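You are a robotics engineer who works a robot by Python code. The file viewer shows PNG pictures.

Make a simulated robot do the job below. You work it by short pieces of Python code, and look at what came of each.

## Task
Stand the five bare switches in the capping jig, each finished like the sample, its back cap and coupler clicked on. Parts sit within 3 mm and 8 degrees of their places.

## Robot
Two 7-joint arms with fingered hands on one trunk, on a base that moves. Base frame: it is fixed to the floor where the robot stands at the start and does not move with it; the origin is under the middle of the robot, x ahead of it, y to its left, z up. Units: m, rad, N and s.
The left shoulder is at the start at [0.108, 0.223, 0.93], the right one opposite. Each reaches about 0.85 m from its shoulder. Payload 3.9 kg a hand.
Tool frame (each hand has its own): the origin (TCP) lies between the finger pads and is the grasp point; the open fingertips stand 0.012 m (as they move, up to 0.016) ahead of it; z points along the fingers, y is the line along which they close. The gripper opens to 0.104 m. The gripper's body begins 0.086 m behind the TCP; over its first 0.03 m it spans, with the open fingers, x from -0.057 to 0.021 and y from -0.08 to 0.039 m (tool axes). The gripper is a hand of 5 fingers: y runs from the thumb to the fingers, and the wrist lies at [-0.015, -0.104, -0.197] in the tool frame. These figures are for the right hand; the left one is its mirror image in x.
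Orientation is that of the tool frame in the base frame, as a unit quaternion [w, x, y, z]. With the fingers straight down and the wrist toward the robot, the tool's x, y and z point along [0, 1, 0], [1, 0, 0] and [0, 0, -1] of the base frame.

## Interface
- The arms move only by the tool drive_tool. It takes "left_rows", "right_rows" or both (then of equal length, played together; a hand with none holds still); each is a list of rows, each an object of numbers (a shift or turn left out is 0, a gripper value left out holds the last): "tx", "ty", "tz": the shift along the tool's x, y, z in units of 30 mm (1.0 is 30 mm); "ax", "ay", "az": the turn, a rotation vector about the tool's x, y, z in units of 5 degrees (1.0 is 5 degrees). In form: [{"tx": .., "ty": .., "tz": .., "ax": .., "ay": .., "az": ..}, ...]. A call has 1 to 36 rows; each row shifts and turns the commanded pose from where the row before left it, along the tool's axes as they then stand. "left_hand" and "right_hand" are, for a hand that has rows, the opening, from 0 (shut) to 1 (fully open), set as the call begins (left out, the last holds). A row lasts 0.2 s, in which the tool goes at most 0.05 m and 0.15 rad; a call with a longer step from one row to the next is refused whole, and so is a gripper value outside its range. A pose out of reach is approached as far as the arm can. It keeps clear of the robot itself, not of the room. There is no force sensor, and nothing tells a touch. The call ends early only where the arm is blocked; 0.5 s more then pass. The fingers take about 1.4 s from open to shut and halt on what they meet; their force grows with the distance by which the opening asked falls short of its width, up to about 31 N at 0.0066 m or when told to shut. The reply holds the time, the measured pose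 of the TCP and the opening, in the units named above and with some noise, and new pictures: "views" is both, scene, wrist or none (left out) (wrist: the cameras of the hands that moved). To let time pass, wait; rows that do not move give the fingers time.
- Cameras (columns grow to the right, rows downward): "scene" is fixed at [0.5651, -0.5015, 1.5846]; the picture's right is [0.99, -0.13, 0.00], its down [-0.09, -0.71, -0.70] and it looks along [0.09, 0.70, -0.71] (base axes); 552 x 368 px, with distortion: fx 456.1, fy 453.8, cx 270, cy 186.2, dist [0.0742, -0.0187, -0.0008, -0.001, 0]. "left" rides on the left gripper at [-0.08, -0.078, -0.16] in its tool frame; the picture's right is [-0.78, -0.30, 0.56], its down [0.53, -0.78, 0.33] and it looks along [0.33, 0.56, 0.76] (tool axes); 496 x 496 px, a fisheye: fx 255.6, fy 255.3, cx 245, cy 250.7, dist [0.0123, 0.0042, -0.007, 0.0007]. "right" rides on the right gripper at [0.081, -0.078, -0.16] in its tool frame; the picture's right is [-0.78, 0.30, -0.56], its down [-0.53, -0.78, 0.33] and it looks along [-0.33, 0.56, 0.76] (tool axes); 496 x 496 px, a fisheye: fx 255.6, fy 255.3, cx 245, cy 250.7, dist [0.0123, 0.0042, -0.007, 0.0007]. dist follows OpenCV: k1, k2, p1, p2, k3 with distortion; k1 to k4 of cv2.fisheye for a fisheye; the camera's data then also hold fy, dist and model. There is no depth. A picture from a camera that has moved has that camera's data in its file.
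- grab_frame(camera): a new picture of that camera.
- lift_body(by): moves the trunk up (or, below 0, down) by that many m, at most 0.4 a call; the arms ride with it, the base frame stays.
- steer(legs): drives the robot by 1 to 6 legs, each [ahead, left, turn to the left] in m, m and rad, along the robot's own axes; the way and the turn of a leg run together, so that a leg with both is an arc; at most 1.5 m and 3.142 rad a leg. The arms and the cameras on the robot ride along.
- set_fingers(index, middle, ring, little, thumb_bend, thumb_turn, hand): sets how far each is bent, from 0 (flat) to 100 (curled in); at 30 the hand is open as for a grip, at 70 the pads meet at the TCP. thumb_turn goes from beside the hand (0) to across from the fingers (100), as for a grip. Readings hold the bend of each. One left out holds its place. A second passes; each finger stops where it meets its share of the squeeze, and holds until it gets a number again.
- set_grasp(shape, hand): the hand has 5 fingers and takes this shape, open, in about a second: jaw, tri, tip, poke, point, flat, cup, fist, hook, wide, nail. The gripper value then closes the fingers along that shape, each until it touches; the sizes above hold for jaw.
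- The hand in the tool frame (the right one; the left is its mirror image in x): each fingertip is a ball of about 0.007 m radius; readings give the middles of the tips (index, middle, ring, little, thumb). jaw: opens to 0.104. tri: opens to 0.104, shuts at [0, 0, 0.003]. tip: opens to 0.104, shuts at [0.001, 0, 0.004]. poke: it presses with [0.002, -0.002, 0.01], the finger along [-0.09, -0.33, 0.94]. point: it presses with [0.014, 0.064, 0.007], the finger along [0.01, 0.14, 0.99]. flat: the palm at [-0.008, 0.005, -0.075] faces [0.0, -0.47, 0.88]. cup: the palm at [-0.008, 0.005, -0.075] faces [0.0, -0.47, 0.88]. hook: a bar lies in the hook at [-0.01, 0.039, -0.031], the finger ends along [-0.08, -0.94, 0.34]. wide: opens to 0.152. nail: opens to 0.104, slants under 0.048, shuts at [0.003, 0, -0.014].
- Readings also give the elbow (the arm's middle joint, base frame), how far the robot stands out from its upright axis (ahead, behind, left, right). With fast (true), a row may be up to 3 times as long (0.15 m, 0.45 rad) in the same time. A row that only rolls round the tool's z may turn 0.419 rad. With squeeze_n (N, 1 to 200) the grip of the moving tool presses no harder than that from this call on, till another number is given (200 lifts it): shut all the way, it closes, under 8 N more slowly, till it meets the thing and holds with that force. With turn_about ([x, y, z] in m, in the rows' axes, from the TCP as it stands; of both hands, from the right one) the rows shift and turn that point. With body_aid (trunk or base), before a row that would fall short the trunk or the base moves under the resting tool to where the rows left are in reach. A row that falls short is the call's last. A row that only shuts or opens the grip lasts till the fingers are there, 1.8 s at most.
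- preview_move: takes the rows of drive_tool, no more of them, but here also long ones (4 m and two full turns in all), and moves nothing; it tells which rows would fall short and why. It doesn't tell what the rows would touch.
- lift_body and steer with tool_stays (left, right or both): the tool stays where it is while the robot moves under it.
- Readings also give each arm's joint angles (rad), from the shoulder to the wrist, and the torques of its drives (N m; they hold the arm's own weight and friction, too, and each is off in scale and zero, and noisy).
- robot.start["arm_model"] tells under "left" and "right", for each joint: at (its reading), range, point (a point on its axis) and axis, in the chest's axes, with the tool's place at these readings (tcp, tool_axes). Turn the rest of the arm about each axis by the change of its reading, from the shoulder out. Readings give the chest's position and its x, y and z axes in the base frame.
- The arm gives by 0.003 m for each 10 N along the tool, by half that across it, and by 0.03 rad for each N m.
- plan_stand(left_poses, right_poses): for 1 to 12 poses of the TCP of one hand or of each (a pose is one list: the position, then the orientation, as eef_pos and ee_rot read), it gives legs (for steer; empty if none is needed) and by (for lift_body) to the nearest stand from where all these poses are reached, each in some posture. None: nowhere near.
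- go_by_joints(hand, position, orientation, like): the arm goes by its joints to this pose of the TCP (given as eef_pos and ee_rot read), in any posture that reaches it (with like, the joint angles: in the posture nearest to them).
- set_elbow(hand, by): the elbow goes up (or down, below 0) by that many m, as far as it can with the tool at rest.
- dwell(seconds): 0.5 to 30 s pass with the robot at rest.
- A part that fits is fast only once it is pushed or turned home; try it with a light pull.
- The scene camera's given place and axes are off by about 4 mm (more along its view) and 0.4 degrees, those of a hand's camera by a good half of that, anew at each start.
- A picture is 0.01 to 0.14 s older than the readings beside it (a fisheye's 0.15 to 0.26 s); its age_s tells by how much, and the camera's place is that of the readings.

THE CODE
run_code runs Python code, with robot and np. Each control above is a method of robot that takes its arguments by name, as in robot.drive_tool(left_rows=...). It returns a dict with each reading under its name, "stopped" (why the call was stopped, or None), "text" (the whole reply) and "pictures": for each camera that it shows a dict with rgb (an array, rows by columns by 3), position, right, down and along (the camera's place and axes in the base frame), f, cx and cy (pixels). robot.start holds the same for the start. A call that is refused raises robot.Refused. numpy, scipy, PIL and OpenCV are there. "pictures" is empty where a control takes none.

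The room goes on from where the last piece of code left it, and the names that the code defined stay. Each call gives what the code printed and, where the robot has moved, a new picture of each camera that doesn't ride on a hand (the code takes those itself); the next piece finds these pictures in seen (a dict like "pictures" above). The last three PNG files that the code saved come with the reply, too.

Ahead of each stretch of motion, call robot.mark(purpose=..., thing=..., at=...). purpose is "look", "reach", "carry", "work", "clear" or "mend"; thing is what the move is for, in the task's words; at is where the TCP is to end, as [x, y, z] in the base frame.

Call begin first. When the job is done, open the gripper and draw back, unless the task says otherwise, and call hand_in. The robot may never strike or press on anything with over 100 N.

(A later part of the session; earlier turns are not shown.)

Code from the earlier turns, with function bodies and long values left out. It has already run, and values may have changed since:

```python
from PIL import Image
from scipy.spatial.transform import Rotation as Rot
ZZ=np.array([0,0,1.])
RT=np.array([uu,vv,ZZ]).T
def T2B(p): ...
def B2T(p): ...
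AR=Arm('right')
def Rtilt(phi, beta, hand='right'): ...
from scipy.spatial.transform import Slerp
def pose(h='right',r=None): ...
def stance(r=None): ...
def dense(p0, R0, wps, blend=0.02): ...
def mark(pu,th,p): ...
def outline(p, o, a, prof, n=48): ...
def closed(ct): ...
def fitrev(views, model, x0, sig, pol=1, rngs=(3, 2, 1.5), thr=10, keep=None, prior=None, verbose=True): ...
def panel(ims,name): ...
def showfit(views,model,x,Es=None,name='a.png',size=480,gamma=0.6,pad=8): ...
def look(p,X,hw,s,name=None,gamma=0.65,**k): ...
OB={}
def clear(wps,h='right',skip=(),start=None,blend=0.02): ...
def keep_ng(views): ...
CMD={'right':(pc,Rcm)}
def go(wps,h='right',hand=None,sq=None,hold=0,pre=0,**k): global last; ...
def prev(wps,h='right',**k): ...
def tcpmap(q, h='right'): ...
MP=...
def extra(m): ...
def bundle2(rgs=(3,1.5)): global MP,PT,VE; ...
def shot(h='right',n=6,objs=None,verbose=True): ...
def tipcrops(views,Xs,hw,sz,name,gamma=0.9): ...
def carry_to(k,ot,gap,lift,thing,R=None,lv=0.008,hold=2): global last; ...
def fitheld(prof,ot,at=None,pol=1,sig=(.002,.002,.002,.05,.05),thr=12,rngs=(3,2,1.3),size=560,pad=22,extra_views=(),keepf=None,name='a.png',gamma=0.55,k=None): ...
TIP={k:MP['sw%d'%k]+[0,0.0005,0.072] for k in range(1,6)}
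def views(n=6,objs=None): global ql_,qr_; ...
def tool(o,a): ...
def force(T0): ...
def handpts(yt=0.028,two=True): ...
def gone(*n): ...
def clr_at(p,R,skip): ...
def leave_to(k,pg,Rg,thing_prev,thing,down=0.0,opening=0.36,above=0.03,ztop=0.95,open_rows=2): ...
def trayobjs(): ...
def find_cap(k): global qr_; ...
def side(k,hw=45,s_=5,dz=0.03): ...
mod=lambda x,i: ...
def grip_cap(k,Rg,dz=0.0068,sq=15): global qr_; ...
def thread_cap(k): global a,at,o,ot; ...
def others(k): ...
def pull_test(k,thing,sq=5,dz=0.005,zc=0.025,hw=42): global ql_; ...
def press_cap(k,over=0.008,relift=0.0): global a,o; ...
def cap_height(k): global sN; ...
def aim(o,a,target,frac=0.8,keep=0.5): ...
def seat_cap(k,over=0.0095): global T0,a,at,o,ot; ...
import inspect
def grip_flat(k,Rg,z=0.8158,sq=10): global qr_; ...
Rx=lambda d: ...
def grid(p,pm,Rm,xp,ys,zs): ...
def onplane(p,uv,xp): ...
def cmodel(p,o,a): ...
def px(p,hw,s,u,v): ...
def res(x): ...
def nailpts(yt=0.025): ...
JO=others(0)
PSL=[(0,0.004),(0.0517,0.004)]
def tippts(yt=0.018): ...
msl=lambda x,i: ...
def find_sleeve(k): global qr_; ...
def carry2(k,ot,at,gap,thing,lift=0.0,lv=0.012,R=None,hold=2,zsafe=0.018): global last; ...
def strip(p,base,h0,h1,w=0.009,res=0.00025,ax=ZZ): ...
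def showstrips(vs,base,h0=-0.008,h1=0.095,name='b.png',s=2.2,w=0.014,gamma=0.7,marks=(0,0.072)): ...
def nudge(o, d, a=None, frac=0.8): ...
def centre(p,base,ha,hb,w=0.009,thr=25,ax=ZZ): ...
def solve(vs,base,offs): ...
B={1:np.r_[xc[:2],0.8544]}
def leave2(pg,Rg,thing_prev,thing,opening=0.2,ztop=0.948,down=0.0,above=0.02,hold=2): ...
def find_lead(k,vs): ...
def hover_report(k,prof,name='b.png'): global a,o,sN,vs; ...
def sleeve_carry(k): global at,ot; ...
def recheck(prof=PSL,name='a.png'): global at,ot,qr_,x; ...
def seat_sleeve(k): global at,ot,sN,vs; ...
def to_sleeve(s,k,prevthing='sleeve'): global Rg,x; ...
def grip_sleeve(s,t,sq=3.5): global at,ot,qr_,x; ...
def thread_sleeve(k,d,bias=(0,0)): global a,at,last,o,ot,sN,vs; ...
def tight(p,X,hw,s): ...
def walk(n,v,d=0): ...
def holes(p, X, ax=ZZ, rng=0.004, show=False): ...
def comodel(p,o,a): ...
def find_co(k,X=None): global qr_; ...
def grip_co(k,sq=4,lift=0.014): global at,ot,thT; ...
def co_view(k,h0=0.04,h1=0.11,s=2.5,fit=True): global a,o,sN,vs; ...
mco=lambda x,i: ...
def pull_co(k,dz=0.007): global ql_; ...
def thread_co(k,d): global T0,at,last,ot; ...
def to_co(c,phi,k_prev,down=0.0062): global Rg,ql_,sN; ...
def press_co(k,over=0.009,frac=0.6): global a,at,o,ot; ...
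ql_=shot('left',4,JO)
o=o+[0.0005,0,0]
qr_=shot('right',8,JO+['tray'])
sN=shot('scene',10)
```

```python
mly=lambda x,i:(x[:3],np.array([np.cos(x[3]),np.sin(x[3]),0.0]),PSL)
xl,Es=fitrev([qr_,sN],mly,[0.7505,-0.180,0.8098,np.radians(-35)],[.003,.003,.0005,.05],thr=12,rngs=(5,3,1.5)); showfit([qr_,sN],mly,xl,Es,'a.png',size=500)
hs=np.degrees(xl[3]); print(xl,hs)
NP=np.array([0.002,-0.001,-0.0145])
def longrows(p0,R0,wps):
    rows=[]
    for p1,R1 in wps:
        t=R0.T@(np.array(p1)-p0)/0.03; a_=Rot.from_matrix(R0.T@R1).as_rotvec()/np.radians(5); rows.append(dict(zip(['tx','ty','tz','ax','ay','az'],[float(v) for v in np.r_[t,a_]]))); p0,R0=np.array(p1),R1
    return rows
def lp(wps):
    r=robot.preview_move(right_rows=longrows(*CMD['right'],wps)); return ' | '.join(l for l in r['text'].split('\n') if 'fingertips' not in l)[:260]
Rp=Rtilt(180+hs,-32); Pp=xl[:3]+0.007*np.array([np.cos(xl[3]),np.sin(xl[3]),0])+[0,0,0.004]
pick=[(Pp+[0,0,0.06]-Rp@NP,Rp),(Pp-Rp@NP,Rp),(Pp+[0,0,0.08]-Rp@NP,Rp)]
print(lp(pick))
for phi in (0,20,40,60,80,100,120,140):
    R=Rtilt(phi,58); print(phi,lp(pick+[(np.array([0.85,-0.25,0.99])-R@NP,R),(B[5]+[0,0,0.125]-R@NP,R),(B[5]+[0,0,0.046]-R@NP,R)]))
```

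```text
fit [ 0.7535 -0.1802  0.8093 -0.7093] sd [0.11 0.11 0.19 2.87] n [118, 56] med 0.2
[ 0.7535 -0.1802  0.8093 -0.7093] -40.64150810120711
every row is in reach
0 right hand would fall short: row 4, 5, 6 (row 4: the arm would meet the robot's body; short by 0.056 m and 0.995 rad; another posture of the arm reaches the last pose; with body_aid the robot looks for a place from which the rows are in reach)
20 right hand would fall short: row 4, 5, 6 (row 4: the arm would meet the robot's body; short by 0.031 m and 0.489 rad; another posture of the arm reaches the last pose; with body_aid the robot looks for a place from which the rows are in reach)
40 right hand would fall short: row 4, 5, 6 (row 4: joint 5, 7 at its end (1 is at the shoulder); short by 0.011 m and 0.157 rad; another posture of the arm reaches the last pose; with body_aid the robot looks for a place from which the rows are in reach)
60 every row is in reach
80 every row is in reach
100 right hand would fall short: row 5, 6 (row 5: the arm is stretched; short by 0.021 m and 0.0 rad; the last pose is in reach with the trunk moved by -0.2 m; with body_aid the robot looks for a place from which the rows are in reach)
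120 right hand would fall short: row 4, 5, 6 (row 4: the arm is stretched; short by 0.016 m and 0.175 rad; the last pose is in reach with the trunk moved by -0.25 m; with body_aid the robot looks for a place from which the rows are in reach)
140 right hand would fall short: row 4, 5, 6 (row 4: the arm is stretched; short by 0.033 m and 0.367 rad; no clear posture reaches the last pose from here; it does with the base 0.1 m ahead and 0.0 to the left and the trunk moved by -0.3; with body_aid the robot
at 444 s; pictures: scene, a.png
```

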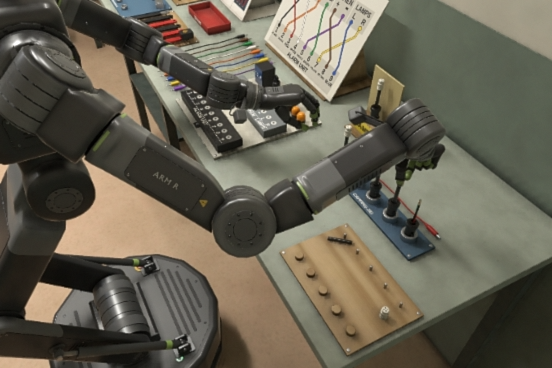

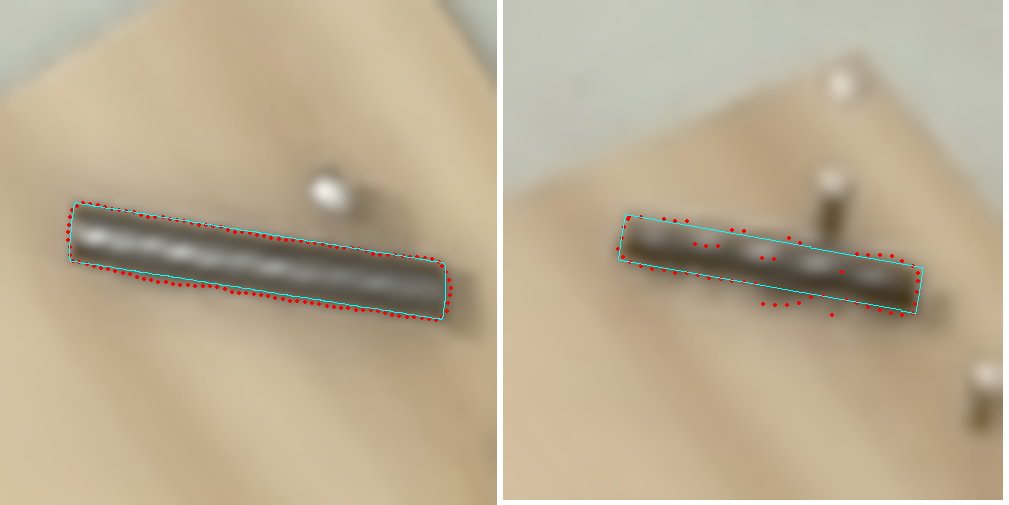

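```python
OB['w4']=(B[4][0],B[4][1],0.0075,0.935)
for s in range(1,6): OB['pin%d'%s]=(MP['sl%d'%s][0],MP['sl%d'%s][1],0.003,0.82)
pc,Rc_=CMD['right']; mark('work','coupler',pc-[0,0,0.0052]); go([(pc-[0,-0.001,0.0052],Rc_)],nmin=2); pc=CMD['right'][0]
up=np.r_[pc[:2],0.965]; mark('clear','coupler',up); go([],hand=0.25,hold=1); go([(up,Rc_)],v=0.02)
last=robot.set_grasp(shape='nail',hand='right'); HP=nailpts(0.017)
pg=Pp-Rp@NP; print(pg,clr_at(pg,Rp,()))
W=[(np.r_[up[:2]*0.55+pg[:2]*0.45,0.94],Slerp([0,1],Rot.from_matrix([Rc_,Rp]))(0.5).as_matrix()),(pg+[0,0,0.04],Rp),(pg+[0,0,0.016],Rp)]
print(clear(W,blend=0.01)); assert prev(W+[(pg,Rp)])
mark('mend','sleeve',pg); go(W,hand=0.19,v=0.025,w=0.09,vend=0.008,blend=0.01,hold=2); print(last['right_fingertips'])
def ly_view(fit=True):
    global qr_,sN,xl
    qr_=shot('right',6,['tray','jig']); sN=shot('scene',8); pm,Rm=tcpmap(qr_); ft=np.array(last['right_fingertips']); mid=pm+Rm@(ft[0]+ft[4])/2
    if fit: xl,Es=fitrev([qr_],mly,xl,[.002,.002,.0001,.03],thr=12,rngs=(3,2,1.5),keep=keep_ng([qr_]))
    e=np.array([np.cos(xl[3]),np.sin(xl[3]),0]); n=np.cross(ZZ,e); d=mid-xl[:3]; print('tips middle: along, across, up (mm)',(np.array([d@e,d@n,d[2]])*1000).round(1),'heading',np.degrees(xl[3]).round(1),'tip heights',((pm+ft[[0,4]]@Rm.T)[:,2]*1000).round(1))
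    panel([look(qr_,xl[:3]+e*0.012,55,6,lines=[closed(outline(qr_,*mly(xl,0)))]),look(sN,xl[:3]+e*0.012,40,8)],'a.png'); return d@e,d@n,d[2]
dd=ly_view()
```

```text
right t 444.7 stopped None p [ 0.9067 -0.1944  0.932 ] w 0.0029 q [0.754, 0.618, -0.147, 1.23, -2.196, 1.408, 2.58]
   rows 2 err mm [-0.  -0.7 -0.8] deg [ 0.2  -0.07  0.25]
right t 446.6 stopped None p [ 0.9066 -0.1946  0.932 ] w 0.0229 q [0.754, 0.618, -0.147, 1.23, -2.196, 1.408, 2.58]
   rows 1 err mm [-0.2 -0.9 -0.8] deg [ 0.2  -0.07  0.25]
right t 447.4 stopped None p [ 0.9082 -0.1949  0.9644] w 0.0229 q [0.805, 0.634, -0.154, 1.258, -2.189, 1.47, 2.616]
   rows 2 err mm [ 1.4 -1.2 -0.6] deg [ 0.2  -0.07  0.25]
[ 0.7666 -0.1901  0.8021] {'table': 5, 'pin1': 17, 'peg1': 34, 'peg2': 39, 'pin2': 46}
{'pin1': 19, 'table': 21, 'w4': 27, 'w3': 38, 'peg1': 43}
8 ['every row is in reach']
right t 451.4 stopped None p [ 0.7655 -0.1892  0.8183] w 0.0195 q [-0.12, 0.712, 0.028, 1.885, -2.368, 0.869, 2.272]
   rows 15 err mm [-1.1  0.8  0.2] deg [0.6  0.23 0.04]
[[0.0034, 0.0174, -0.0145], [-0.0096, -0.0043, -0.0469], [-0.0252, -0.0074, -0.0544], [-0.0363, -0.008, -0.0619], [0.0035, -0.0173, -0.0145]]
pnp right [ 0.4  0.2  0.3 -0.1  0.9  1.8] n 119 med 0.21
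fit [ 0.7536 -0.1797  0.8093 -0.7619] sd [0.2  0.1  0.1  7.43] n [40] med 0.1
tips middle: along, across, up (mm) [ 5.2  1.  19.9] heading -43.7 tip heights [829.4 829.1]
at 451 s; pictures: scene, a.png
```

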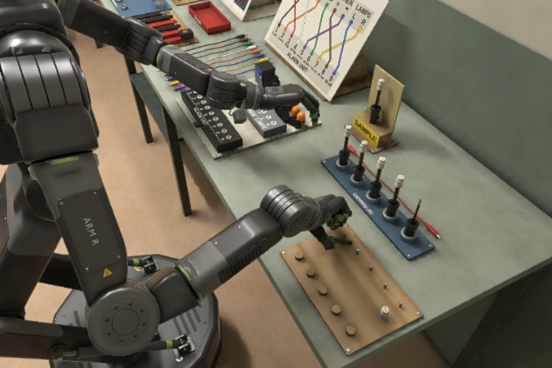

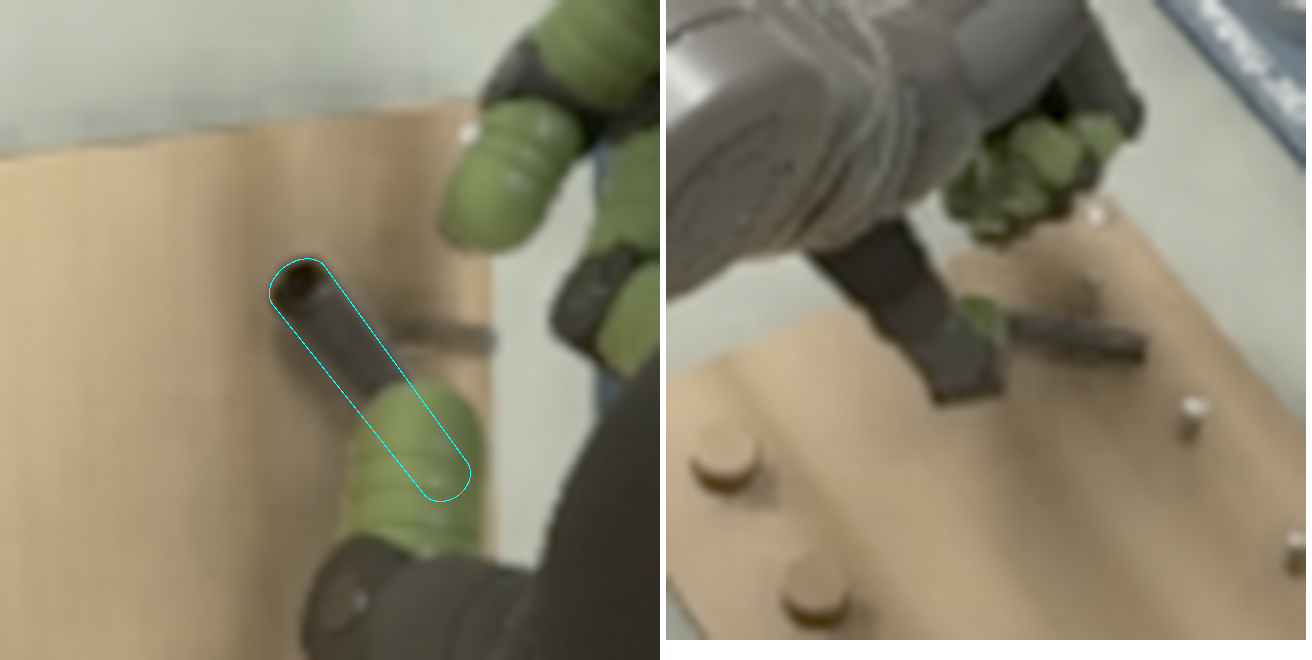

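```python
xl[3]=np.radians(-41); e=np.array([np.cos(xl[3]),np.sin(xl[3]),0]); n=np.cross(ZZ,e); pc,Rc_=CMD['right']; T0=np.array(last['right_joint torques'])
p=pc+e*0.0038-n*0.0012+[-0.0006,0,-0.0183]
go([(p+[0,0,0.011],Rc_),(p,Rc_)],v=0.006,vend=0.003,blend=0.002); print(force(T0),last['right_fingertips'])
dd=ly_view(False)
if dd[2]<0.0062 and abs(dd[1])<0.003:
    go([],hand=0.0,sq=5,hold=2); print(force(T0),last['right_fingertips']); Image.open('a.png').save('b.png'); ly_view(False)
```

```text
right t 453.1 stopped None p [ 0.767  -0.1932  0.8031] w 0.0198 q [-0.119, 0.698, 0.016, 1.836, -2.361, 0.827, 2.234]
   rows 6 err mm [-1.   0.3  3.3] deg [ 0.59 -0.06 -0.04]
[-0.6 -0.7  4.7] [[0.0034, 0.0174, -0.0145], [-0.0096, -0.0043, -0.0469], [-0.0252, -0.0074, -0.0544], [-0.0363, -0.008, -0.0619], [0.0023, -0.0168, -0.0147]]
pnp right [-0.1 -0.2  0.8  0.9 -0.2  1. ] n 112 med 0.2
tips middle: along, across, up (mm) [ 9.2 -0.4  4.2] heading -41.0 tip heights [813.3 813.7]
right t 454.0 stopped None p [ 0.7687 -0.193   0.803 ] w 0.0081 q [-0.117, 0.696, 0.014, 1.836, -2.365, 0.827, 2.234]
   rows 2 err mm [0.7 0.5 3.2] deg [ 0.44 -0.1  -0.07]
[-1.4  0.9  6.4] [[0.0039, 0.0087, -0.014], [-0.0096, -0.0043, -0.0469], [-0.0252, -0.0074, -0.0544], [-0.0363, -0.008, -0.0619], [0.0022, -0.0113, -0.015]]
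pnp right [ 0.1 -0.8  0.2  3.   1.5  5. ] n 114 med 0.17
tips middle: along, across, up (mm) [ 9.3 -0.3  4.5] heading -41.0 tip heights [813.  814.5]
at 454 s; pictures: scene, b.png, a.png
```

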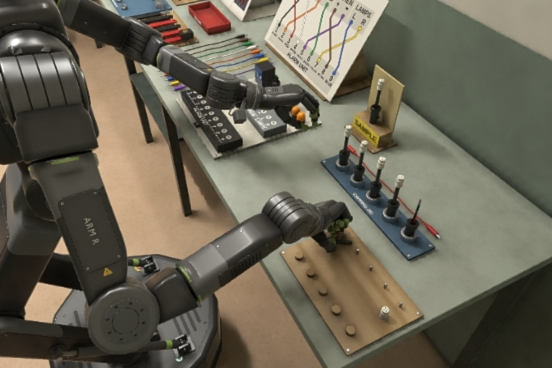

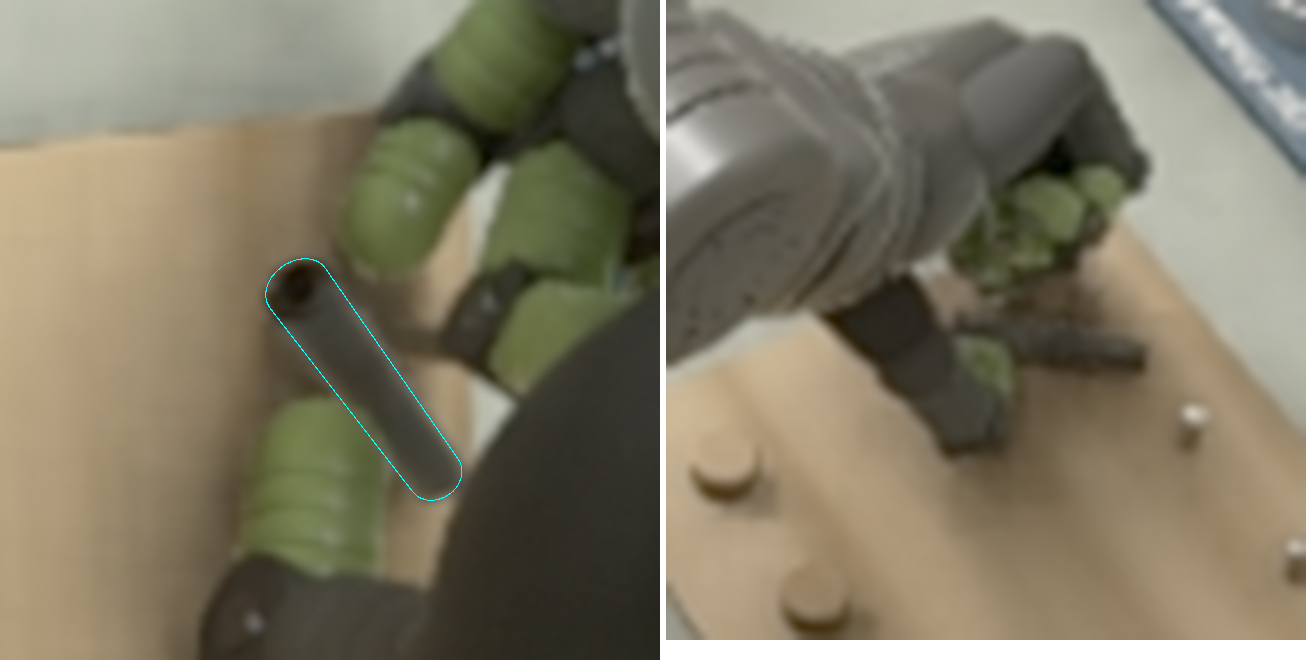

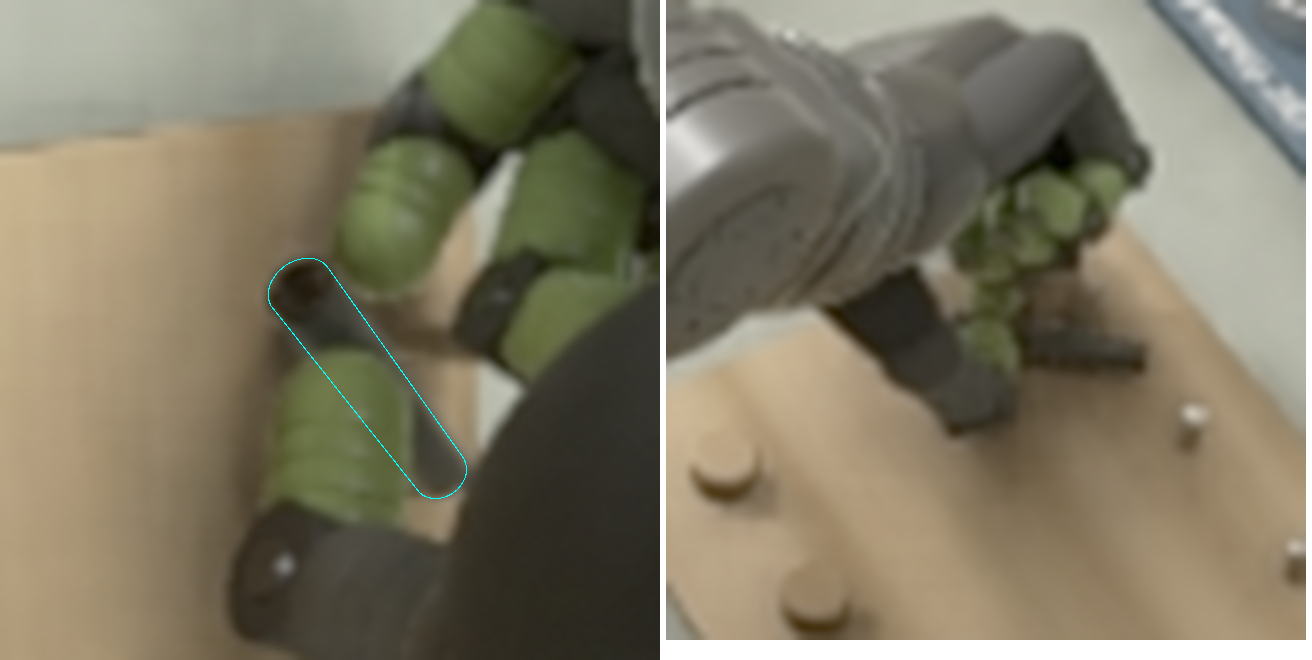

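```python
pc,Rc_=CMD['right']; mark('carry','sleeve',np.r_[B[5][:2],0.97]); z0=pose()[0][2]
go([(pc+[0,0,0.022],Rc_)],v=0.007,pre=1,hold=2); print(last['right_fingertips'])
qr_=shot('right',8,['tray','jig']); sN=shot('scene',10); pm,Rm=tcpmap(qr_); dz=pose()[0][2]-z0
mfree=lambda x,i:(x[:3],np.array([np.cos(x[3])*np.cos(x[4]),np.sin(x[3])*np.cos(x[4]),np.sin(x[4])]),PSL)
x0=np.r_[xl[:3]+[0,0,dz],xl[3],0]
panel([look(qr_,x0[:3]+e*0.015,45,8,lines=[closed(outline(qr_,*mfree(x0,0)))]),look(sN,x0[:3]+e*0.015,30,12,lines=[closed(outline(sN,*mfree(x0,0)))])],'a.png')
```

```text
right t 456.3 stopped None p [ 0.7698 -0.1935  0.822 ] w 0.0044 q [-0.115, 0.726, 0.028, 1.883, -2.361, 0.871, 2.274]
   rows 8 err mm [ 1.8 -0.   0.2] deg [0.16 0.2  0.05]
[[0.0034, 0.0075, -0.0135], [-0.0095, -0.0041, -0.0536], [-0.0246, -0.0062, -0.0622], [-0.0371, -0.0075, -0.0669], [0.0038, -0.0114, -0.0144]]
pnp right [-0.4 -0.8 -0.2  1.6 -2.4  3.9] n 98 med 0.18
at 456 s; pictures: scene, a.png
```

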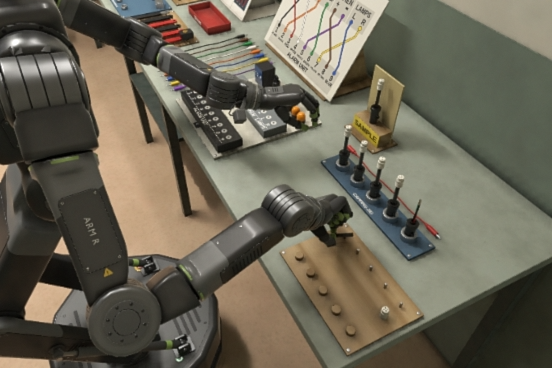

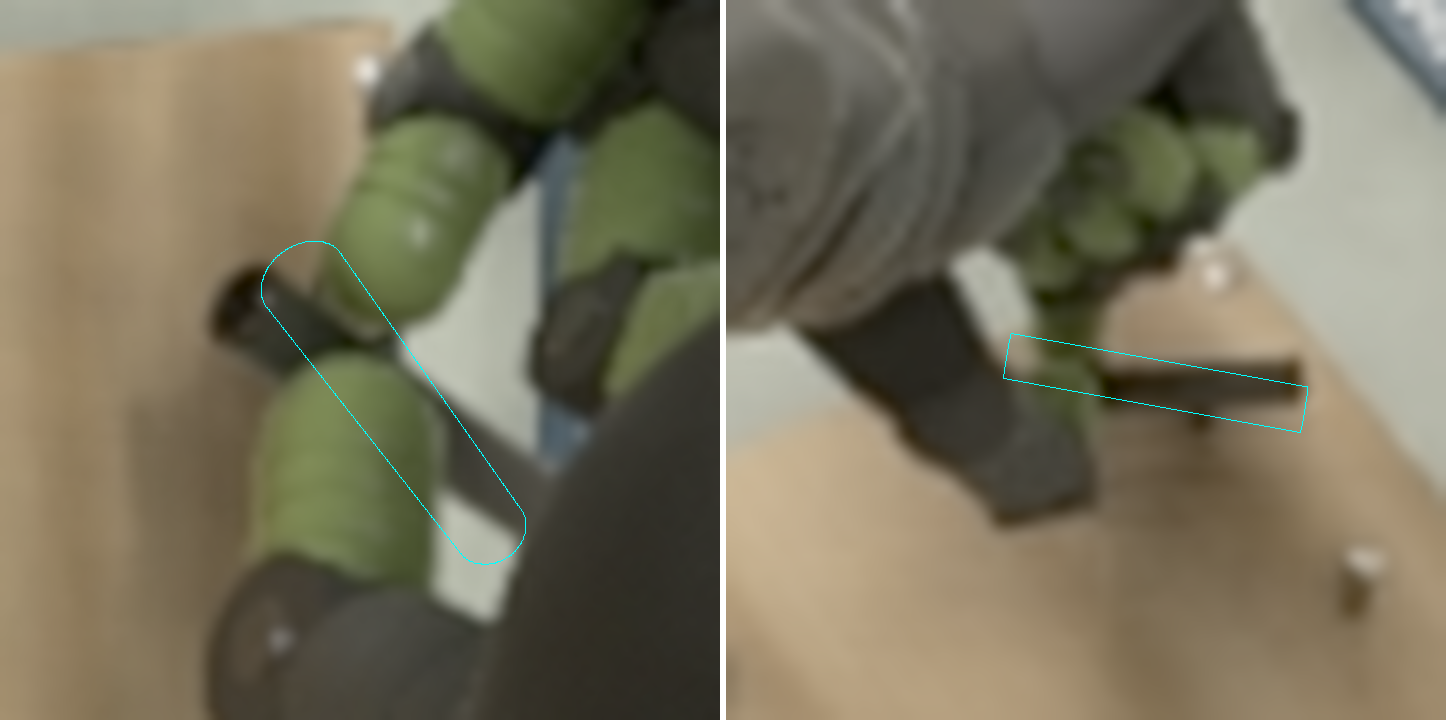

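```python
x0=np.r_[xl[:3]+[0,0,dz-0.0055],xl[3],np.radians(17)]
xf,Es=fitrev([qr_,sN],mfree,x0,[.002,.002,.002,.06,.08],thr=12,rngs=(3,2,1.3),keep=keep_ng([qr_,sN])); print(np.degrees(xf[3:]))
panel([look(qr_,x0[:3]+e*0.015,45,8,pts=Es[0],lines=[closed(outline(qr_,*mfree(xf,0)))]),look(sN,x0[:3]+e*0.015,30,12,pts=Es[1],lines=[closed(outline(sN,*mfree(xf,0)))])],'a.png')
o_,a_,_=mfree(xf,0); top_t=Rm.T@(o_-pm); dir_t=Rm.T@a_; ot=top_t+dir_t*0.0517; at=-dir_t; print(top_t,ot,at,'beta',np.degrees(np.arctan2(at[0],-at[2])))
def Rup(phi,at):
    R=Rtilt(phi,np.degrees(np.arctan2(at[0],-at[2]))); return Rot.from_rotvec(np.cross(R@at,ZZ)).as_matrix()@R
pc,Rc_=CMD['right']
for phi in (50,60,70,80,90):
    R=Rup(phi,at); print(phi,lp([(pc+[0,0,0.05],Rc_),(np.array([0.85,-0.25,0.95])-R@ot,R),(B[5]+[0,0,0.08]-R@ot,R),(B[5]-R@ot,R)]))
```

```text
fit [ 0.7556 -0.1828  0.821  -0.6213  0.2287] sd [0.64 0.15 0.41 4.34 8.03] n [65, 34] med 0.12
[-35.5968  13.1019]
[ 0.0143 -0.0016 -0.0085] [-0.0346  0.0028  0.0077] [ 0.9457 -0.0856 -0.3136] beta 71.65330247740016
50 every row is in reach
60 every row is in reach
70 every row is in reach
80 right hand would fall short: row 4 (row 4: the arm is stretched; short by 0.019 m and 0.0 rad; the last pose is in reach with the trunk moved by -0.15 m; with body_aid the robot looks for a place from which the rows are in reach)
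90 right hand would fall short: row 3, 4 (row 3: the arm is stretched; short by 0.015 m and 0.0 rad; the last pose is in reach with the trunk moved by -0.2 m; with body_aid the robot looks for a place from which the rows are in reach)
at 456 s; pictures: scene, a.png
```

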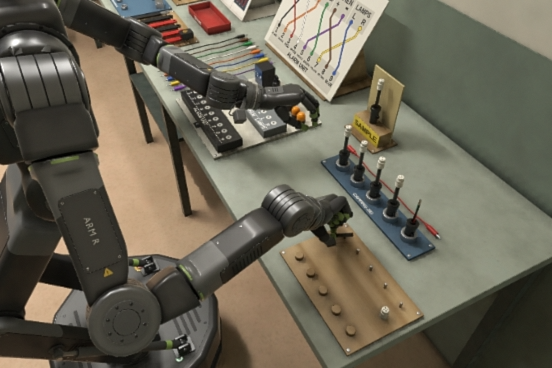

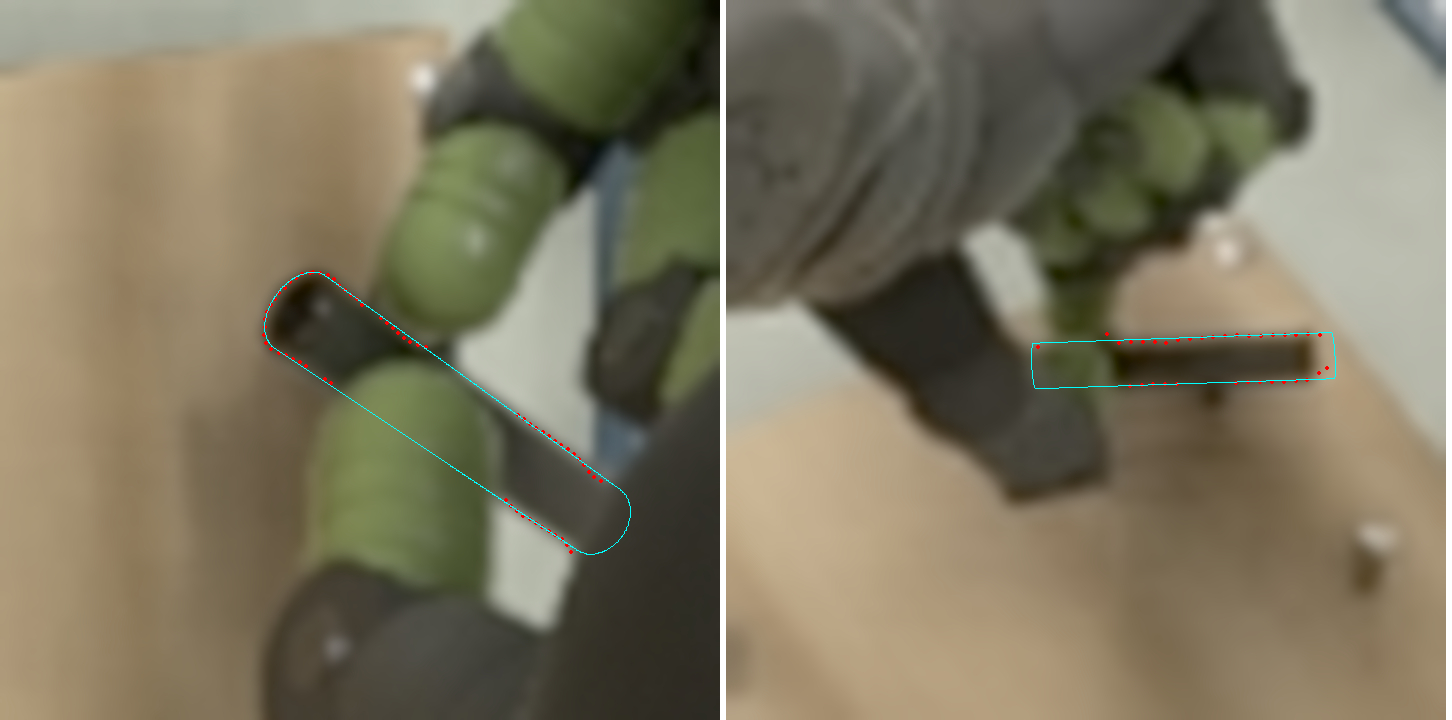

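```python
x0=xf.copy(); x0[:3]-=a_*0.0035+np.array([0,0,-0.001])
xf,Es=fitrev([qr_,sN],mfree,x0,[.002,.002,.002,.06,.08],thr=12,rngs=(2,1.5,1.3),keep=keep_ng([qr_,sN])); print(np.degrees(xf[3:]))
panel([look(qr_,x0[:3]+e*0.015,45,8,pts=Es[0],lines=[closed(outline(qr_,*mfree(xf,0)))]),look(sN,x0[:3]+e*0.015,30,12,pts=Es[1],lines=[closed(outline(sN,*mfree(xf,0)))])],'a.png')
o_,a_,_=mfree(xf,0); top_t=Rm.T@(o_-pm); dir_t=Rm.T@a_; ot=top_t+dir_t*0.0517; at=-dir_t; print(top_t,ot,at,'beta',np.degrees(np.arctan2(at[0],-at[2])))
print([n_ for n_ in dir(AR) if not n_.startswith('_')]); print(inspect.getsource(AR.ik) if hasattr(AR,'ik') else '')
```

```text
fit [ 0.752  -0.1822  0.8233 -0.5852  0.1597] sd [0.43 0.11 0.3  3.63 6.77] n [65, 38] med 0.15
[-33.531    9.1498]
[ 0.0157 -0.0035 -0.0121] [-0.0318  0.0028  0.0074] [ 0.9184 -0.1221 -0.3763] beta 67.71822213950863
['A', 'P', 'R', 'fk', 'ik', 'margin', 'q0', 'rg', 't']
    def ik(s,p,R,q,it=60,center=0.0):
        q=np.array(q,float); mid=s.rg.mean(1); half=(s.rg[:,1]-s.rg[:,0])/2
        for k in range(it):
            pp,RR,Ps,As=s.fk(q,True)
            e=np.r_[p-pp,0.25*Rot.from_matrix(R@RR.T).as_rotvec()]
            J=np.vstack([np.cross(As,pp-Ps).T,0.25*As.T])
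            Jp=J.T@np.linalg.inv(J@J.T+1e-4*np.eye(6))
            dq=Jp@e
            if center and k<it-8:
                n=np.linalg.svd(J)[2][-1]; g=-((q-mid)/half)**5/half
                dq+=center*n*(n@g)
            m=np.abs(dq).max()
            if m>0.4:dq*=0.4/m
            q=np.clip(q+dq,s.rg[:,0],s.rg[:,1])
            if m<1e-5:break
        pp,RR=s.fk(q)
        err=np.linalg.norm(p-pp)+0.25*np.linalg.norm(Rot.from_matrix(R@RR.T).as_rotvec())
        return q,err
at 456 s; pictures: a.png
```

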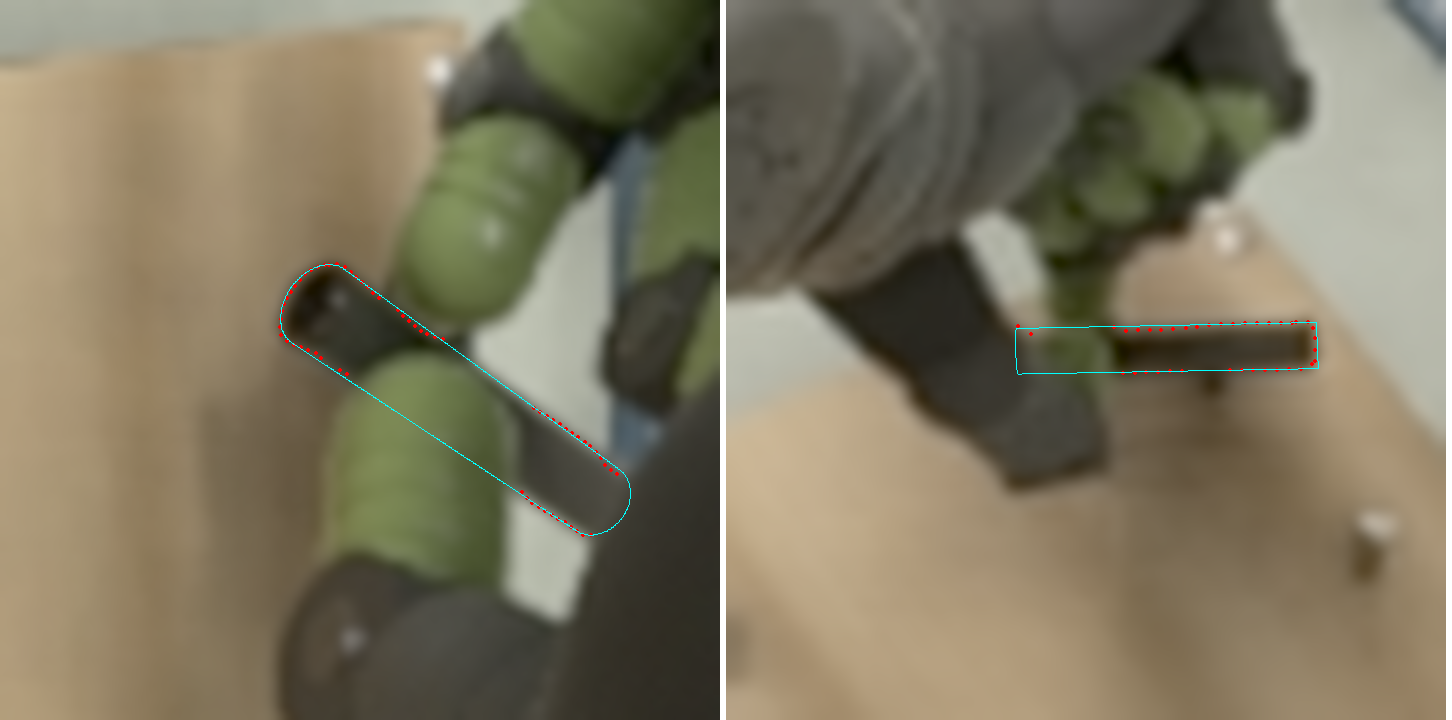

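```python
HP=np.vstack([nailpts(0.01),handpts(0.013)[12:18],[np.r_[ot,0.004]],[np.r_[-0.05,0.01,-0.06,0.012]],[np.r_[-0.045,-0.01,-0.1,0.016]]])
TIP[5]=B[5]+[0.0004,0.0003,0.072]; pc,Rc_=CMD['right']
R5=Rup(64,at); p1=TIP[5]+[0,0,0.010]-R5@ot; sl_=Slerp([0,1],Rot.from_matrix([Rc_,R5]))
W=[(pc+[0.003,-0.003,0.04],sl_(0.05).as_matrix()),(np.array([0.825,-0.235,0.955]),sl_(0.55).as_matrix()),(p1+[-0.02,-0.004,0.014],R5),(p1,R5)]
print(p1,np.degrees(Rot.from_matrix(R5@Rc_.T).magnitude()),clear(W,blend=0.015)); print(clr_at(B[5]-R5@ot,R5,('w5','sw5')))
print(prev(W+[(B[5]-R5@ot,R5)],v=0.03,w=0.13,blend=0.015))
c,C=stance(); q=np.array(last['right_joint angles'])
X_,Q_=dense(pc,Rc_,W+[(B[5]-R5@ot,R5)],0.015)
for i in np.linspace(0,len(X_)-1,9).astype(int):
    q,err=AR.ik(C.T@(T2B(X_[i])-c),C.T@RT@Q_[i].as_matrix(),q,center=0.05); pp,RR,Ps,As=AR.fk(q,True)
    print(q.round(2),round(err,4),'elbow',B2T(c+C@Ps[3]).round(2),'wrist',B2T(c+C@Ps[5]).round(2))
```

```text
[ 0.9104 -0.2509  0.9687] 122.528217797239 {'w5': 5, 'pin1': 16, 'table': 25, 'pin2': 25, 'peg1': 50}
{'ring5': 27, 'sw4': 44, 'ring4': 49, 'w4': 49, 'table': 50}
22 ['every row is in reach']
True
[ 0.2   0.33 -0.47  1.9  -2.73  1.07  2.33] 0.0 elbow [ 0.34 -0.27  0.92] wrist [ 0.63 -0.21  1.  ]
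[ 0.29  0.3  -0.35  1.93 -2.59  1.25  2.48] 0.0 elbow [ 0.37 -0.28  0.92] wrist [ 0.65 -0.24  1.05]
[ 0.37  0.25 -0.22  1.85 -2.44  1.33  2.66] 0.0 elbow [ 0.4  -0.27  0.93] wrist [ 0.67 -0.28  1.07]
[ 0.45  0.2  -0.08  1.76 -2.35  1.39  2.85] 0.0 elbow [ 0.43 -0.27  0.94] wrist [ 0.68 -0.32  1.09]
[ 0.51  0.07  0.1   1.66 -2.36  1.47  3.  ] 0.0002 elbow [ 0.46 -0.24  0.94] wrist [ 0.7  -0.35  1.09]
[ 0.63 -0.21  0.48  1.55 -2.58  1.6   3.  ] 0.001 elbow [ 0.51 -0.17  0.97] wrist [ 0.71 -0.37  1.08]
[ 0.84 -0.4   0.9   1.46 -2.84  1.65  3.  ] 0.013 elbow [ 0.56 -0.13  1.02] wrist [ 0.71 -0.39  1.06]
[ 0.9  -0.4   1.03  1.3  -2.86  1.52  3.  ] 0.0244 elbow [ 0.57 -0.13  1.03] wrist [ 0.74 -0.39  1.03]
[ 0.76 -0.31  0.89  1.13 -2.69  1.36  3.  ] 0.0017 elbow [ 0.54 -0.15  1.  ] wrist [ 0.74 -0.38  0.96]
at 456 s; pictures: scene
```

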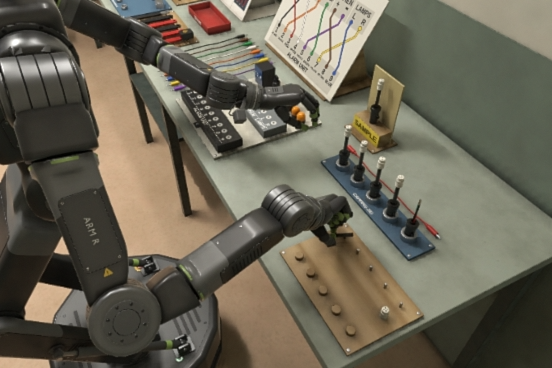

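```python
print(AR.rg.round(2).tolist())
rng_=np.random.default_rng(0)
def sols(p,R,n=40):
    out=[]
    for i in range(n):
        q0=AR.rg[:,0]+rng_.random(7)*(AR.rg[:,1]-AR.rg[:,0]); q,err=AR.ik(C.T@(T2B(p)-c),C.T@RT@R,q0,it=90,center=0.15)
        if err<0.0005 and not any(np.abs(q-o_[0]).max()<0.35 for o_ in out):
            Ps=AR.fk(q,True)[2]; out.append((q,np.minimum(q-AR.rg[:,0],AR.rg[:,1]-q).min(),B2T(c+C@Ps[3])))
    return sorted(out,key=lambda t:-t[1])
for phi in (30,45,55,65,75):
    R=Rup(phi,at)
    for dz_ in (0.08,0.0):
        print(phi,dz_)
        for q,m,el in sols(B[5]+[0,0,dz_]-R@ot,R,25)[:3]: print('    ',q.round(2),round(m,2),el.round(2))
```

```text
[[-1.15, 2.97], [-0.4, 2.57], [-2.57, 2.57], [0.03, 2.51], [-2.86, 2.86], [-2.01, 2.01], [-3.0, 3.0]]
30 0.08
     [ 0.65  0.58 -0.82  1.69  0.08 -0.77  2.25] 0.75 [ 0.42 -0.37  1.  ]
     [ 0.38  0.12 -0.21  1.69  0.16 -0.84  1.48] 0.52 [ 0.42 -0.24  0.92]
     [ 1.63  0.61 -2.24  1.69 -0.12 -0.79 -2.75] 0.25 [ 0.51 -0.41  1.22]
30 0.0
     [ 0.52  0.48 -0.76  1.51 -0.08 -0.58  2.26] 0.75 [ 0.41 -0.34  0.97]
     [ 0.3   0.05 -0.15  1.51  0.19 -0.61  1.32] 0.45 [ 0.41 -0.21  0.91]
     [ 1.12  0.66 -1.73  1.51  2.85  0.7   0.1 ] 0.02 [ 0.47 -0.41  1.1 ]
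45 0.08
     [ 0.92  0.75 -1.17  1.58  0.41 -0.41  2.18] 0.82 [ 0.43 -0.42  1.07]
     [ 0.44  0.02  0.03  1.58  0.59 -0.96  0.86] 0.43 [ 0.45 -0.22  0.93]
     [ 0.52  0.42 -0.43  1.58 -2.47  0.69 -1.8 ] 0.39 [ 0.42 -0.33  0.96]
45 0.0
     [ 0.63  0.58 -0.87  1.4   0.54 -0.32  1.74] 0.98 [ 0.41 -0.37  1.  ]
     [ 0.76  0.65 -1.1   1.4   0.28 -0.26  2.17] 0.84 [ 0.42 -0.39  1.03]
     [ 0.42  0.31 -0.35  1.4   0.77 -0.55  1.04] 0.71 [ 0.41 -0.29  0.94]
55 0.08
     [ 1.07  0.78 -1.36  1.46  1.08 -0.2   1.59] 1.05 [ 0.44 -0.43  1.1 ]
     [ 0.59  0.47 -0.46  1.46  1.06 -0.69  0.99] 0.87 [ 0.43 -0.35  0.98]
     [ 0.67  0.58 -0.65  1.46 -2.03  0.57 -2.04] 0.84 [ 0.42 -0.38  1.01]
55 0.0
     [ 1.04  0.69 -1.52  1.28  0.8   0.02  1.87] 1.05 [ 0.45 -0.41  1.08]
     [ 1.08  0.7  -1.59  1.28  1.34  0.05  1.37] 0.97 [ 0.46 -0.42  1.09]
     [ 1.06  0.7  -1.57  1.28 -1.9  -0.04 -1.69] 0.96 [ 0.46 -0.42  1.09]
65 0.08
     [ 0.79  0.6  -0.76  1.31  1.6  -0.6   0.66] 1.01 [ 0.44 -0.39  1.03]
     [ 0.6   0.17 -0.01  1.31  1.06 -1.09  0.5 ] 0.57 [ 0.47 -0.27  0.96]
     [ 0.86  0.66 -0.92  1.31 -1.43  0.52 -2.5 ] 0.51 [ 0.44 -0.4   1.05]
65 0.0
     [ 0.63  0.41 -0.5   1.11  1.56 -0.69  0.33] 0.81 [ 0.44 -0.33  0.98]
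     [ 1.22  0.64 -1.83  1.11  0.42  0.31  2.38] 0.62 [ 0.49 -0.41  1.12]
     [ 0.56  0.13  0.02  1.11  1.14 -1.    0.24] 0.53 [ 0.47 -0.26  0.95]
75 0.08
     [ 0.84  0.53 -0.69  1.11  1.8  -0.83  0.33] 0.93 [ 0.47 -0.38  1.04]
     [ 0.71  0.2  -0.04  1.11  1.23 -1.2   0.31] 0.6 [ 0.49 -0.29  0.99]
     [ 1.45  0.65 -1.96  1.11  0.17  0.5   2.71] 0.29 [ 0.5  -0.42  1.18]
75 0.0
     [ 0.8   0.44 -0.72  0.88  1.95 -0.81  0.03] 0.84 [ 0.48 -0.35  1.02]
     [ 0.69  0.13  0.07  0.88  1.2  -1.16  0.03] 0.53 [ 0.5  -0.27  0.98]
     [ 1.29  0.53 -2.    0.88  0.38  0.61  2.49] 0.51 [ 0.52 -0.39  1.13]
at 456 s; pictures: none, as the robot has not moved
```

```python
def tpose(q):
    pp,RR=AR.fk(q); return B2T(c+C@pp),RT.T@C@RR
def ikT(p,R,q,center=0.0): return AR.ik(C.T@(T2B(p)-c),C.T@RT@R,q,it=90,center=center)
R5=Rup(68,at); p1=TIP[5]+[0,0,0.010]-R5@ot
pl=pc+[0.0,-0.01,0.085]; qa,err=ikT(pl,Rc_,np.array(last['right_joint angles'])); print(qa.round(2),err)
ph=p1+[-0.05,-0.03,0.035]
for seed in ([1.3,0.7,-1.85,1.3,0.2,0.35,2.5],[0.79,0.6,-0.76,1.31,1.6,-0.6,0.66]):
    qb,err=ikT(ph,R5,np.array(seed)); print('target',qb.round(2),round(err,5))
    for s_ in np.linspace(0,1,9):
        q=qa+(qb-qa)*s_; p_,R_=tpose(q); print('   ',p_.round(3),'z',R_[:,2].round(2),clear([(p_,R_)],start=(p_+[0,0,1e-3],R_)))
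    q=qb
    for pz in (p1+[0,0,0.01],p1,B[5]-R5@ot): q,err=ikT(pz,R5,q); print('   then',q.round(2),round(err,5))
```

```text
[ 0.36  0.41 -0.48  2.06 -2.63  1.29  2.45] 1.4062096266541666e-08
target [ 1.57  0.9  -2.02  1.46  0.21  0.3   2.71] 0.0
    [ 0.768 -0.203  0.907] z [ 0.4  -0.35 -0.85] {'pin1': 91, 'pin2': 95, 'w4': 99, 'table': 109, 'w3': 110}
    [ 0.766 -0.121  0.909] z [ 0.38 -0.06 -0.92] {'w3': 100, 'pin1': 106, 'w2': 109, 'table': 110, 'sw3': 110}
    [ 0.744 -0.067  0.913] z [ 0.23  0.17 -0.96] {'table': 107, 'w2': 114, 'w3': 124, 'sw2': 127, 'w1': 128}
    [ 0.722 -0.042  0.922] z [ 0.03  0.35 -0.94] {'table': 108, 'w2': 125, 'w1': 133, 'w3': 135, 'sw2': 149}
    [ 0.717 -0.041  0.937] z [-0.14  0.5  -0.85] {'table': 116, 'w2': 122, 'w3': 129, 'w1': 134, 'w4': 153}
    [ 0.734 -0.061  0.955] z [-0.22  0.65 -0.73] {'w3': 104, 'w2': 108, 'w4': 122, 'table': 127, 'w1': 134}
    [ 0.772 -0.105  0.973] z [-0.17  0.79 -0.59] {'w3': 80, 'w4': 81, 'w2': 106, 'w5': 109, 'sw3': 127}
    [ 0.82  -0.178  0.989] z [ 0.02  0.88 -0.47] {'w4': 64, 'w5': 66, 'w3': 91, 'sw5': 116, 'sw4': 118}
    [ 0.86  -0.281  1.004] z [ 0.3   0.88 -0.38] {'w5': 67, 'w4': 100, 'sw5': 118, 'sw4': 141, 'ring5': 149}
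   then [ 1.47  0.72 -1.95  1.28  0.24  0.29  2.69] 0.0
   then [ 1.44  0.71 -1.93  1.26  0.24  0.3   2.67] 0.0
   then [ 1.21  0.62 -1.8   1.05  0.24  0.38  2.52] 0.0
target [ 0.75  0.77 -0.69  1.46  1.71 -0.7   0.64] 0.0
    [ 0.768 -0.203  0.907] z [ 0.4  -0.35 -0.85] {'pin1': 91, 'pin2': 95, 'w4': 99, 'table': 109, 'w3': 110}
    [ 0.776 -0.121  0.938] z [ 0.53  0.1  -0.84] {'w3': 91, 'w4': 108, 'w2': 110, 'sw3': 122, 'pin1': 122}
    [ 0.782 -0.083  1.006] z [ 0.58  0.47 -0.66] {'w2': 116, 'w3': 119, 'w1': 142, 'w4': 148, 'sw2': 173}
    [ 0.807 -0.101  1.078] z [ 0.65  0.64 -0.41] {'w3': 155, 'w2': 163, 'w4': 167, 'w1': 189, 'peg3': 194}
    [ 0.85  -0.164  1.118] z [ 0.74  0.63 -0.25] {'w4': 164, 'w3': 169, 'w5': 188, 'peg3': 192, 'w2': 192}
    [ 0.891 -0.239  1.107] z [ 0.79  0.55 -0.27] {'w4': 151, 'w5': 155, 'w3': 176, 'co5': 186, 'peg4': 192}
    [ 0.91  -0.291  1.058] z [ 0.74  0.55 -0.39] {'w5': 114, 'w4': 134, 'sw5': 176, 'w3': 177, 'co5': 182}
    [ 0.897 -0.302  1.01 ] z [ 0.56  0.68 -0.47] {'w5': 73, 'w4': 118, 'sw5': 126, 'ring5': 158, 'sw4': 158}
    [ 0.86  -0.281  1.004] z [ 0.3   0.88 -0.38] {'w5': 67, 'w4': 100, 'sw5': 118, 'sw4': 141, 'ring5': 149}
   then [ 0.82  0.59 -0.74  1.28  1.66 -0.67  0.58] 0.0
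   then [ 0.8   0.58 -0.74  1.26  1.67 -0.67  0.55] 0.0
   then [ 0.71  0.47 -0.68  1.05  1.8  -0.66  0.23] 0.0
at 456 s; pictures: none, as the robot has not moved
```

```python
def sweep(p,R,q,n=400,step=0.02):
    out=[q.copy()]; pl_,Rl=C.T@(T2B(p)-c),C.T@RT@R; d0=None
    for i in range(n):
        pp,RR,Ps,As=AR.fk(q,True); J=np.vstack([np.cross(As,pp-Ps).T,0.25*As.T]); nv=np.linalg.svd(J)[2][-1]
        if d0 is None:
            z1=(C@AR.fk(q+nv*1e-3,True)[2][3])[2]-(C@Ps[3])[2]; nv*=np.sign(z1)
        elif nv@d0<0: nv=-nv
        d0=nv; q2=q+nv*step
        if (q2<AR.rg[:,0]+0.03).any() or (q2>AR.rg[:,1]-0.03).any(): break
        q,err=AR.ik(pl_,Rl,q2,it=6); out.append(q.copy())
    return np.array(out)
sl_=Slerp([0,1],Rot.from_matrix([Rc_,R5]))
q=np.array(last['right_joint angles'])
for s_,p_ in ((0.0,pl),(0.15,[0.78,-0.215,0.92]),(0.3,[0.79,-0.225,0.93]),(0.45,[0.80,-0.235,0.945])):
    R_=sl_(s_).as_matrix(); q,err=ikT(np.array(p_),R_,q); S=sweep(np.array(p_),R_,q); print('s',s_,len(S))
    for q_ in S[::30]: print('    ',q_.round(2),B2T(c+C@AR.fk(q_,True)[2][3]).round(2))
print(last['right_elbow'])
```

```text
s 0.0 53
     [ 0.36  0.41 -0.48  2.06 -2.63  1.29  2.45] [ 0.38 -0.31  0.94]
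     [ 0.58  0.66 -0.82  2.06 -2.57  1.12  2.77] [ 0.39 -0.39  1.  ]
s 0.15 44
     [ 0.4   0.36 -0.34  1.97 -2.48  1.34  2.59] [ 0.4  -0.3   0.94]
     [ 0.57  0.64 -0.67  1.97 -2.36  1.12  2.86] [ 0.39 -0.38  1.  ]
s 0.3 31
     [ 0.43  0.31 -0.22  1.87 -2.36  1.38  2.73] [ 0.41 -0.3   0.94]
     [ 0.56  0.61 -0.54  1.87 -2.2   1.12  2.96] [ 0.39 -0.38  0.99]
s 0.45 12
     [ 0.46  0.27 -0.1   1.78 -2.27  1.42  2.89] [ 0.42 -0.29  0.94]
[0.4007, -0.1306, 0.9774]
at 456 s; pictures: none, as the robot has not moved
```

```python
pc,Rc_=CMD['right']; go([(pc+[0.005,-0.035,0.085],Rc_)],v=0.025); print(last['right_fingertips'])
c,C=stance(); qa=np.array(last['right_joint angles']); LH=[pose('left')[0],B2T(ql_['position'])]
R5=Rup(66,at); p1=TIP[5]+[0,0,0.010]-R5@ot; ph=p1+[-0.04,-0.025,0.035]
for seed in ([0.79,0.6,-0.76,1.31,1.6,-0.6,0.66],[0.62,0.4,-0.35,1.4,1.3,-0.9,0.55],[0.6,0.17,-0.01,1.31,1.06,-1.09,0.5]):
    qb,err=ikT(ph,R5,np.array(seed)); P_=[tpose(qa+(qb-qa)*s_) for s_ in np.linspace(0,1,21)]; X_=np.array([p_[0] for p_ in P_])
    cl=min(min(clear([p_],start=(p_[0]+[0,0,1e-3],p_[1])).values()) for p_ in P_); dl=min(np.linalg.norm(p_[0]+HP[:,:3]@p_[1].T-l_,axis=1).min() for p_ in P_ for l_ in LH)
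    print(qb.round(2),round(err,5),'len',np.linalg.norm(np.diff(X_,axis=0),axis=1).sum().round(2),'min',X_.min(0).round(2),'max',X_.max(0).round(2),'clear',cl,'left hand',dl.round(2))
```

```text
right t 457.7 stopped None p [ 0.7719 -0.2278  0.9074] w 0.0044 q [-0.08, 0.881, 0.162, 1.965, -2.182, 1.023, 2.309]
   rows 5 err mm [-1.1  0.7  0.6] deg [0.25 0.14 0.08]
[[0.0034, 0.0075, -0.0135], [-0.0095, -0.0041, -0.0536], [-0.0246, -0.0062, -0.0622], [-0.0371, -0.0075, -0.0669], [0.0038, -0.0114, -0.0144]]
[ 0.77  0.75 -0.72  1.46  1.64 -0.66  0.72] 0.0 len 0.54 min [ 0.65 -0.48  0.91] max [ 0.89 -0.28  1.1 ] clear 58 left hand 0.37
[ 0.6   0.5  -0.28  1.46  1.34 -0.96  0.68] 0.0 len 0.62 min [ 0.65 -0.48  0.91] max [ 0.88 -0.28  1.1 ] clear 58 left hand 0.37
[ 0.57  0.25  0.03  1.46  1.11 -1.22  0.58] 0.0 len 0.72 min [ 0.65 -0.54  0.91] max [ 0.88 -0.28  1.12] clear 58 left hand 0.37
at 458 s; pictures: scene
```

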